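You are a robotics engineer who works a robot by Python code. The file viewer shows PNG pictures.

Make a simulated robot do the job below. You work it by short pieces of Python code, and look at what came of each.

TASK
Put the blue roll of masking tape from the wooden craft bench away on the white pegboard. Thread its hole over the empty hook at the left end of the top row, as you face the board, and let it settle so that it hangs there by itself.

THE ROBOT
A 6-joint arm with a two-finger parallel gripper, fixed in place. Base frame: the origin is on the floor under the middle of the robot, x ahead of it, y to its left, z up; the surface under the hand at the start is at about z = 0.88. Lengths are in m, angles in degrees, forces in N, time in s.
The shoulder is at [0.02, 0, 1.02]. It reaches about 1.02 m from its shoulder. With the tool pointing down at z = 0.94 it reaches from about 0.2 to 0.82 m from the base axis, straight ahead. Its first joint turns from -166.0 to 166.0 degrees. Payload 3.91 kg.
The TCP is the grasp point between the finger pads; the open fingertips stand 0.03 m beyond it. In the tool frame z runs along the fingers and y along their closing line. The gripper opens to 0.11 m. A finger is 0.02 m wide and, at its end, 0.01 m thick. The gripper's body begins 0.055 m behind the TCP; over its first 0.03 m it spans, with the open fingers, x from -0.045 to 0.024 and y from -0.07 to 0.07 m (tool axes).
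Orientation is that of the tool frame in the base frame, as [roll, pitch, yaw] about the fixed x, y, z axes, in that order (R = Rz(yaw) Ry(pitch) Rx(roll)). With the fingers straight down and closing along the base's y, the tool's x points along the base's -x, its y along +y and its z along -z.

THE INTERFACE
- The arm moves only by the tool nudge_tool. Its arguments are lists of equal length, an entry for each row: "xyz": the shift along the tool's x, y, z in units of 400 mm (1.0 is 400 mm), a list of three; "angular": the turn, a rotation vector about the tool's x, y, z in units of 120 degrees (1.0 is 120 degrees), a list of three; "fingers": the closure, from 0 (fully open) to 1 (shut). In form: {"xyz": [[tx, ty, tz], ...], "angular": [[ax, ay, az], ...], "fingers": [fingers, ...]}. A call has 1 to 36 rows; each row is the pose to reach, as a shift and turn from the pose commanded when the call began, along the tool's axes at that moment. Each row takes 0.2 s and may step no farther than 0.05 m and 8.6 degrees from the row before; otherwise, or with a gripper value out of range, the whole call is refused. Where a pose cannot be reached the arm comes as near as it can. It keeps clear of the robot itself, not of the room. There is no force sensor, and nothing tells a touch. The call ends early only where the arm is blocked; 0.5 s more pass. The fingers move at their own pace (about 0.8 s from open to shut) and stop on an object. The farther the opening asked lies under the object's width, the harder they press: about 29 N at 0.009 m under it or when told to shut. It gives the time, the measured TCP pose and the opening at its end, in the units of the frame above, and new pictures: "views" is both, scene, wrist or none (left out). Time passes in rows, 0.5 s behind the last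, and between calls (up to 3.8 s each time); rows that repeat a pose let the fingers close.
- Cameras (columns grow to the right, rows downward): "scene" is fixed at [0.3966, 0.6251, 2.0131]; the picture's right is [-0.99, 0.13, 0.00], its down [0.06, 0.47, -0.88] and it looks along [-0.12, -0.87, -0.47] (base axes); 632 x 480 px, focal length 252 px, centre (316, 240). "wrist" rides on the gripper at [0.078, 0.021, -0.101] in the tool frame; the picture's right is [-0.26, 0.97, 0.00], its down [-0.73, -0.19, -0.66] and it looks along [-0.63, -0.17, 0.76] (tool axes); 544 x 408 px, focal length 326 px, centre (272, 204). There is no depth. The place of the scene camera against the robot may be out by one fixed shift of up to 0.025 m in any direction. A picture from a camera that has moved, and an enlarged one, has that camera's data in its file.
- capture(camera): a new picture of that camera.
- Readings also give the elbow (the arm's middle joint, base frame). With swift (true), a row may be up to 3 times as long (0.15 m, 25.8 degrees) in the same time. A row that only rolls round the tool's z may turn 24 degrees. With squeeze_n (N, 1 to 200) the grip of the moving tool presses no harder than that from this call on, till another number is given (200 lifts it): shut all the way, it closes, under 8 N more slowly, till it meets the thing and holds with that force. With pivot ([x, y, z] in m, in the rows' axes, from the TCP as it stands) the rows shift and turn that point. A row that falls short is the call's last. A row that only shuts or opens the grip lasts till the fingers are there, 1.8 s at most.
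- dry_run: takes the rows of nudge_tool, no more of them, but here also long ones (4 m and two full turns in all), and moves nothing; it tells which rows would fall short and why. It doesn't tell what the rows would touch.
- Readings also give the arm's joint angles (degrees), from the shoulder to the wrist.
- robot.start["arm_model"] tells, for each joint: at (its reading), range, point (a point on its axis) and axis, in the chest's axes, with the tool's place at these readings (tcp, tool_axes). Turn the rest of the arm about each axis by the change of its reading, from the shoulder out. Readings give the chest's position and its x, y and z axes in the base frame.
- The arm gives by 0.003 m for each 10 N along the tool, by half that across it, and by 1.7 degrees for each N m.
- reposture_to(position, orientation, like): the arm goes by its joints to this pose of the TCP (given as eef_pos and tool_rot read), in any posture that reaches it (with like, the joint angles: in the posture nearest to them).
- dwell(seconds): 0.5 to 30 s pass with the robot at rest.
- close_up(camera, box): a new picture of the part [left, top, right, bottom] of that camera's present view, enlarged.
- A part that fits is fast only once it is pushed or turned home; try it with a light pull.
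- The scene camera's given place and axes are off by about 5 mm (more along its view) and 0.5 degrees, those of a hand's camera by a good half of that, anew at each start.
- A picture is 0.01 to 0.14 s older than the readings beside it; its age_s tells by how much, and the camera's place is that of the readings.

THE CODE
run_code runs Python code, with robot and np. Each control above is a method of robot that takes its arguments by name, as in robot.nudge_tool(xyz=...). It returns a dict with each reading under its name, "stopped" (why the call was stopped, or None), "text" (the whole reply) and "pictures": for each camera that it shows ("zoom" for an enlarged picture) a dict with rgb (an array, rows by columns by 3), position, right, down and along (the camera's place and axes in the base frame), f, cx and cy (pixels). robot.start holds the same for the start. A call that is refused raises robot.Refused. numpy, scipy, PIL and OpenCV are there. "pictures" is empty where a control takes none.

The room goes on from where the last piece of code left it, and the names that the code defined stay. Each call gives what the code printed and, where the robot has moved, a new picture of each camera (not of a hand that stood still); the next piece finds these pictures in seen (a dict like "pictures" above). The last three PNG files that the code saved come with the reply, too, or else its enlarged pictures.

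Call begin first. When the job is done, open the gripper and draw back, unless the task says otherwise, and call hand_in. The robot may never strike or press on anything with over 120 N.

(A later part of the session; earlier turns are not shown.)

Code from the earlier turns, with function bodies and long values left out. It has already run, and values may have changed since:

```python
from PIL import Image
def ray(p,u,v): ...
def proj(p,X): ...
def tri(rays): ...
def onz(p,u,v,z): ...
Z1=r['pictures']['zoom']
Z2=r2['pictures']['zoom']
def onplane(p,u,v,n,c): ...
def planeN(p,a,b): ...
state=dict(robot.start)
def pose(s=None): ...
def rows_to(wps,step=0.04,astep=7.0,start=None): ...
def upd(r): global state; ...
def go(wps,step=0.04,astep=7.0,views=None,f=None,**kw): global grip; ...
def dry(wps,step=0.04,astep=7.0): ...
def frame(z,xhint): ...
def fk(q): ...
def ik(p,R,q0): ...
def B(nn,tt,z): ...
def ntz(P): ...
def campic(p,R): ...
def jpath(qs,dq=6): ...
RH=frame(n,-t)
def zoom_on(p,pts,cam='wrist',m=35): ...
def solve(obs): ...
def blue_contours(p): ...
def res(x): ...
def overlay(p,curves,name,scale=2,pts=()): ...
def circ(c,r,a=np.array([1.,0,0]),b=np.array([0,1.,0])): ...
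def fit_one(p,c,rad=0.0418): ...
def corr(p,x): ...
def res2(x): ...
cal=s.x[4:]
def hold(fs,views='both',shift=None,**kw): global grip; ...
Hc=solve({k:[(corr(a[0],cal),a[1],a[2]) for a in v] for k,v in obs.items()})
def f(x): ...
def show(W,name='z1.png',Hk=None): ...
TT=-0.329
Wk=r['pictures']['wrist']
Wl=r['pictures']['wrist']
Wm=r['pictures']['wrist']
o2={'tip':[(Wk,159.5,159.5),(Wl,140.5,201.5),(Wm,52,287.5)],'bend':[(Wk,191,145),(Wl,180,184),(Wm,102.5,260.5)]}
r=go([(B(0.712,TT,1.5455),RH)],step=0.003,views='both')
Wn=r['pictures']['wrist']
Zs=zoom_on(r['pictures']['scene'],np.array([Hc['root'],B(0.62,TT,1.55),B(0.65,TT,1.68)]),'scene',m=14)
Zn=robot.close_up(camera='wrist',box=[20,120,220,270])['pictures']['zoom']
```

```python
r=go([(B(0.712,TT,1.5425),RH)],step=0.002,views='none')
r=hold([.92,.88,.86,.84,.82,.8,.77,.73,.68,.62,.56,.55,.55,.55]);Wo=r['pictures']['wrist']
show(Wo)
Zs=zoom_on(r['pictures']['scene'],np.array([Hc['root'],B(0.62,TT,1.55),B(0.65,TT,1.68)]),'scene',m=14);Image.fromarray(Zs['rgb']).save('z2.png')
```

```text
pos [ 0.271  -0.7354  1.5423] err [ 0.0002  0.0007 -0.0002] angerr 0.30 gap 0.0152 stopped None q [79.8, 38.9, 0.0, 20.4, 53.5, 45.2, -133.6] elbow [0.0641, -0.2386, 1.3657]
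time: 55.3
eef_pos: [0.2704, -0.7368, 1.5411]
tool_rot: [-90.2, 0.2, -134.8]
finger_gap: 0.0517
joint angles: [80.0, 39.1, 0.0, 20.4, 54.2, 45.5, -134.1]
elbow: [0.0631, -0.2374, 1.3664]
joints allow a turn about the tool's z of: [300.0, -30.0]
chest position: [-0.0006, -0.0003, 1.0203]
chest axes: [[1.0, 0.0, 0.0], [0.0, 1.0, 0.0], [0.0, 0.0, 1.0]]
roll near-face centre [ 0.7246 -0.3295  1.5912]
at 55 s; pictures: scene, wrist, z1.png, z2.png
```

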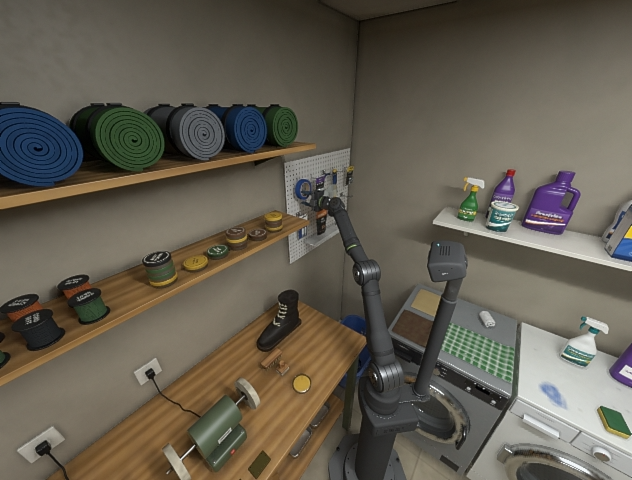

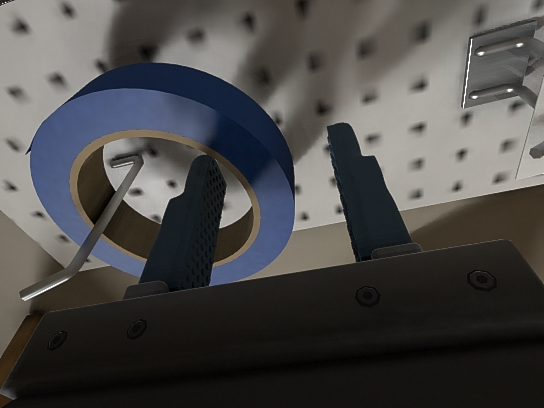

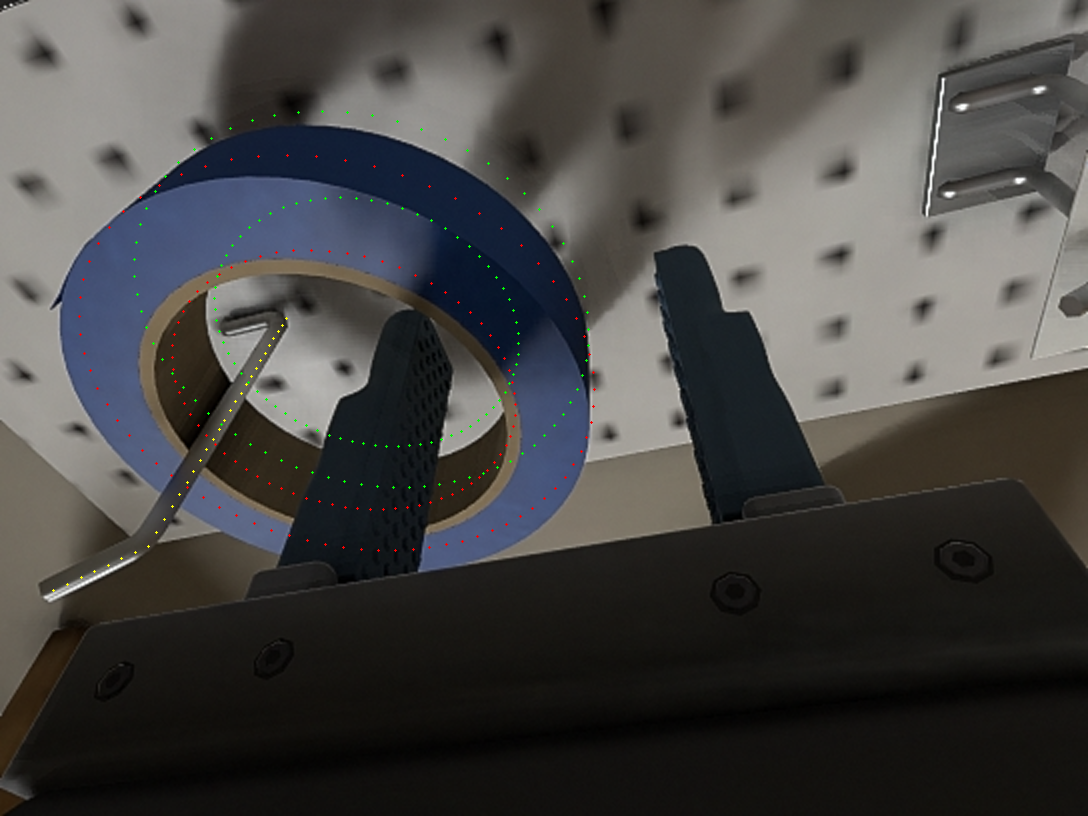

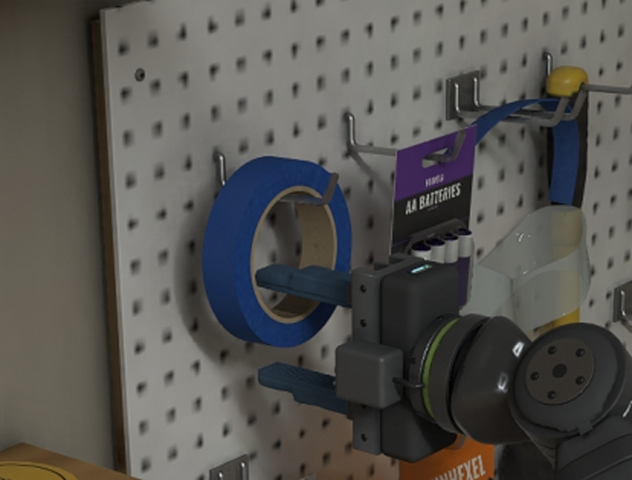

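```python
r=go([(B(0.66,TT,1.542),RH)],step=0.008,views='none')
r=go([(B(0.58,-0.335,1.545),RH)],step=0.02,views='both');Wp=r['pictures']['wrist']
Zs=zoom_on(r['pictures']['scene'],np.array([Hc['root'],B(0.62,TT,1.55),B(0.65,TT,1.68)]),'scene',m=14);Image.fromarray(Zs['rgb']).save('z2.png')
```

```text
pos [ 0.2345 -0.6996  1.5426] err [ 0.0004 -0.0003  0.0006] angerr 0.36 gap 0.049 stopped None q [82.7, 29.9, 0.0, 34.7, 60.7, 44.3, -141.8] elbow [0.0403, -0.1812, 1.3988]
pos [ 0.1725 -0.6472  1.544 ] err [-0.0007 -0.0002 -0.001 ] angerr 0.30 gap 0.049 stopped None q [89.1, 20.7, 0.0, 47.4, 69.4, 48.3, -150.5] elbow [0.0231, -0.1204, 1.425]
at 59 s; pictures: scene, wrist, z2.png
```

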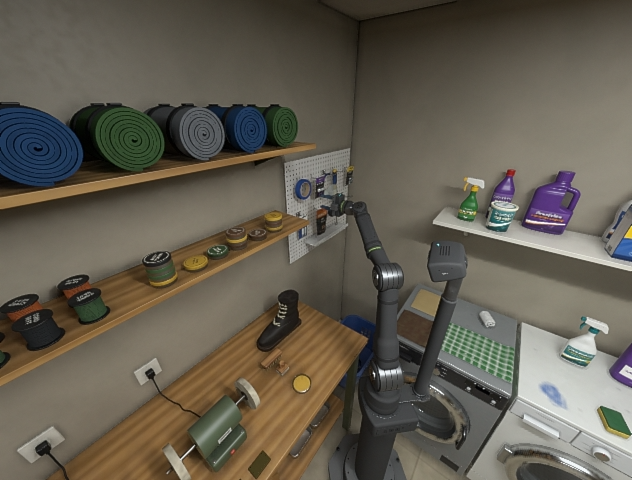

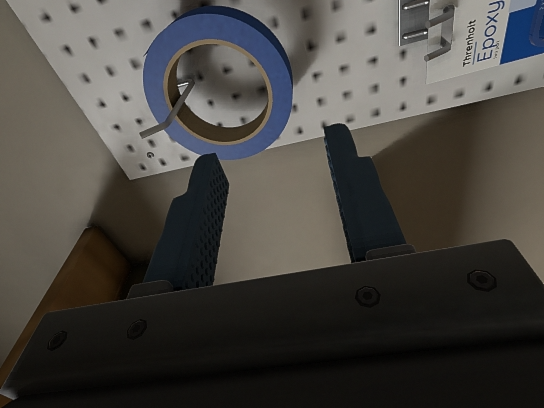

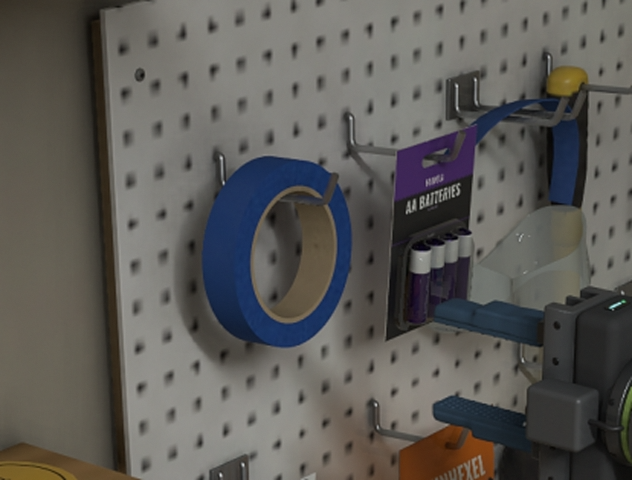

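```python
r=go([(B(0.50,-0.35,1.54),RH)],step=0.02,f=0.0,views='none')
A=robot.close_up(camera='scene',box=[270,140,370,270])['pictures']['zoom']
upd(robot.dwell(seconds=8))
A2=robot.close_up(camera='scene',box=[270,140,370,270])['pictures']['zoom']
Bz=robot.close_up(camera='scene',box=[240,270,380,410])['pictures']['zoom']
Image.fromarray(np.hstack([Z1['rgb'],A2['rgb']])).save('z1.png')
Image.fromarray(np.hstack([Z2['rgb'],Bz['rgb']])).save('z2.png')
def cen(p):
    im=p['rgb'].astype(int)[120:230,200:290];m=(im[...,2]-im[...,0]>25);return np.argwhere(m).mean(0),m.sum()
print(cen(A),cen(A2),state['finger_gap'])
```

```text
pos [ 0.1072 -0.6006  1.54  ] err [0.0011 0.0004 0.    ] angerr 0.37 gap 0.1096 stopped None q [97.3, 14.2, 0.0, 56.2, 75.6, 54.9, -156.2] elbow [0.0112, -0.0768, 1.4336]
(array([60.3061, 48.5616]), np.int64(2094)) (array([60.3081, 48.557 ]), np.int64(2097)) 0.1096
at 68 s; pictures: scene, wrist, z1.png, z2.png
```

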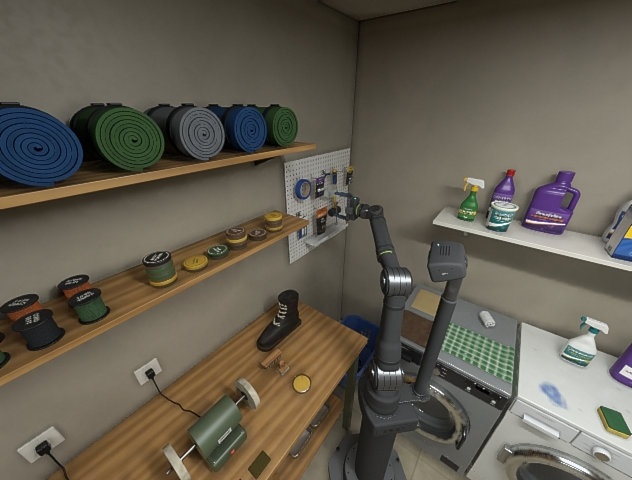

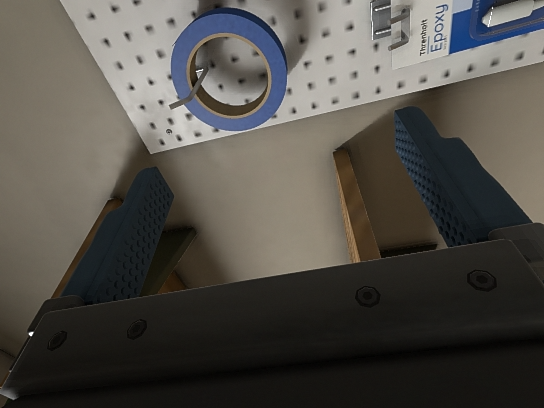

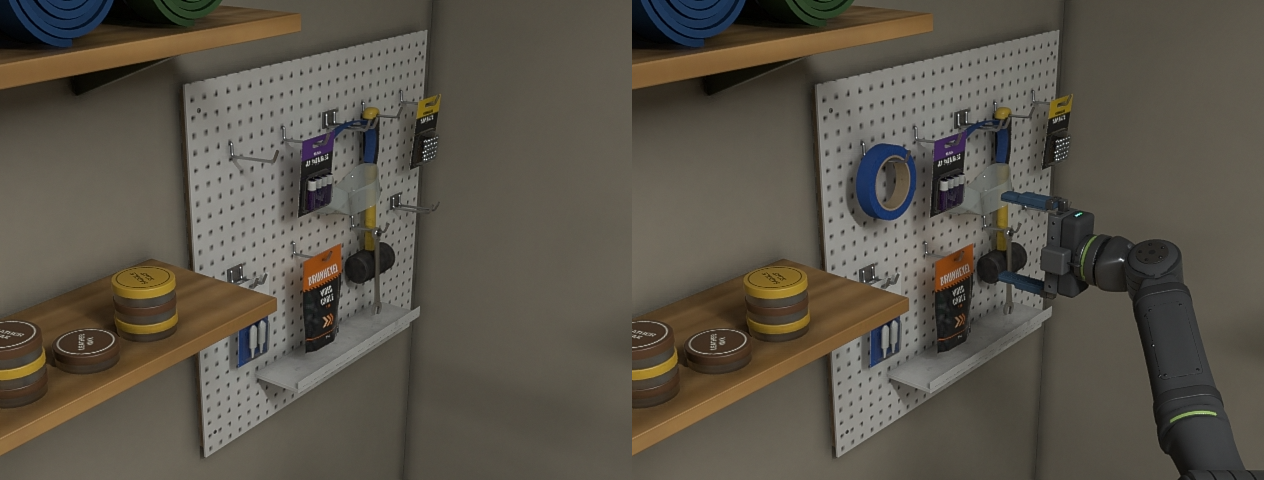

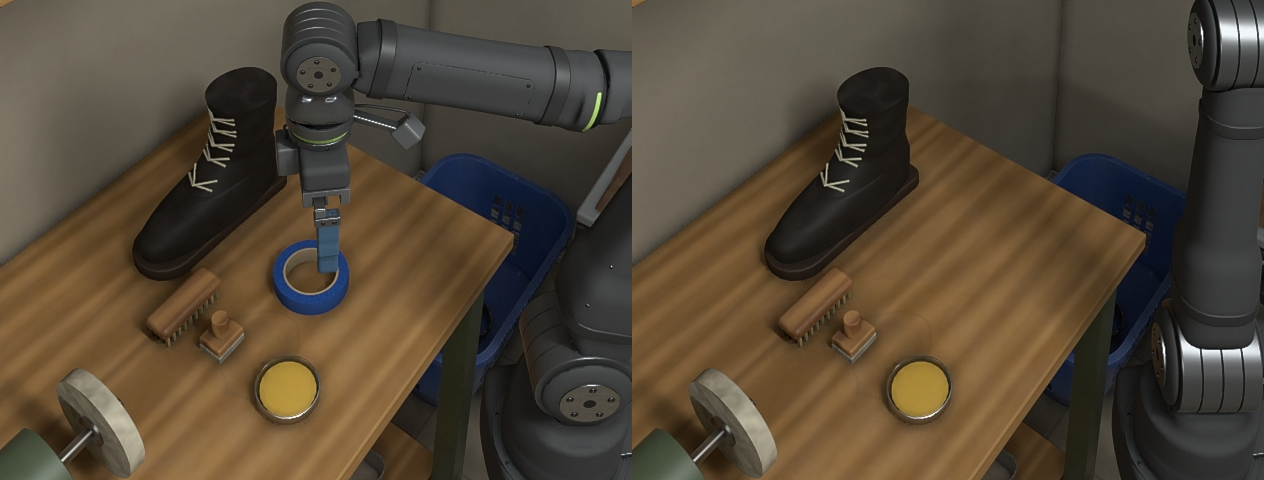

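Request:
hand_in()

```text
Handed in.
```

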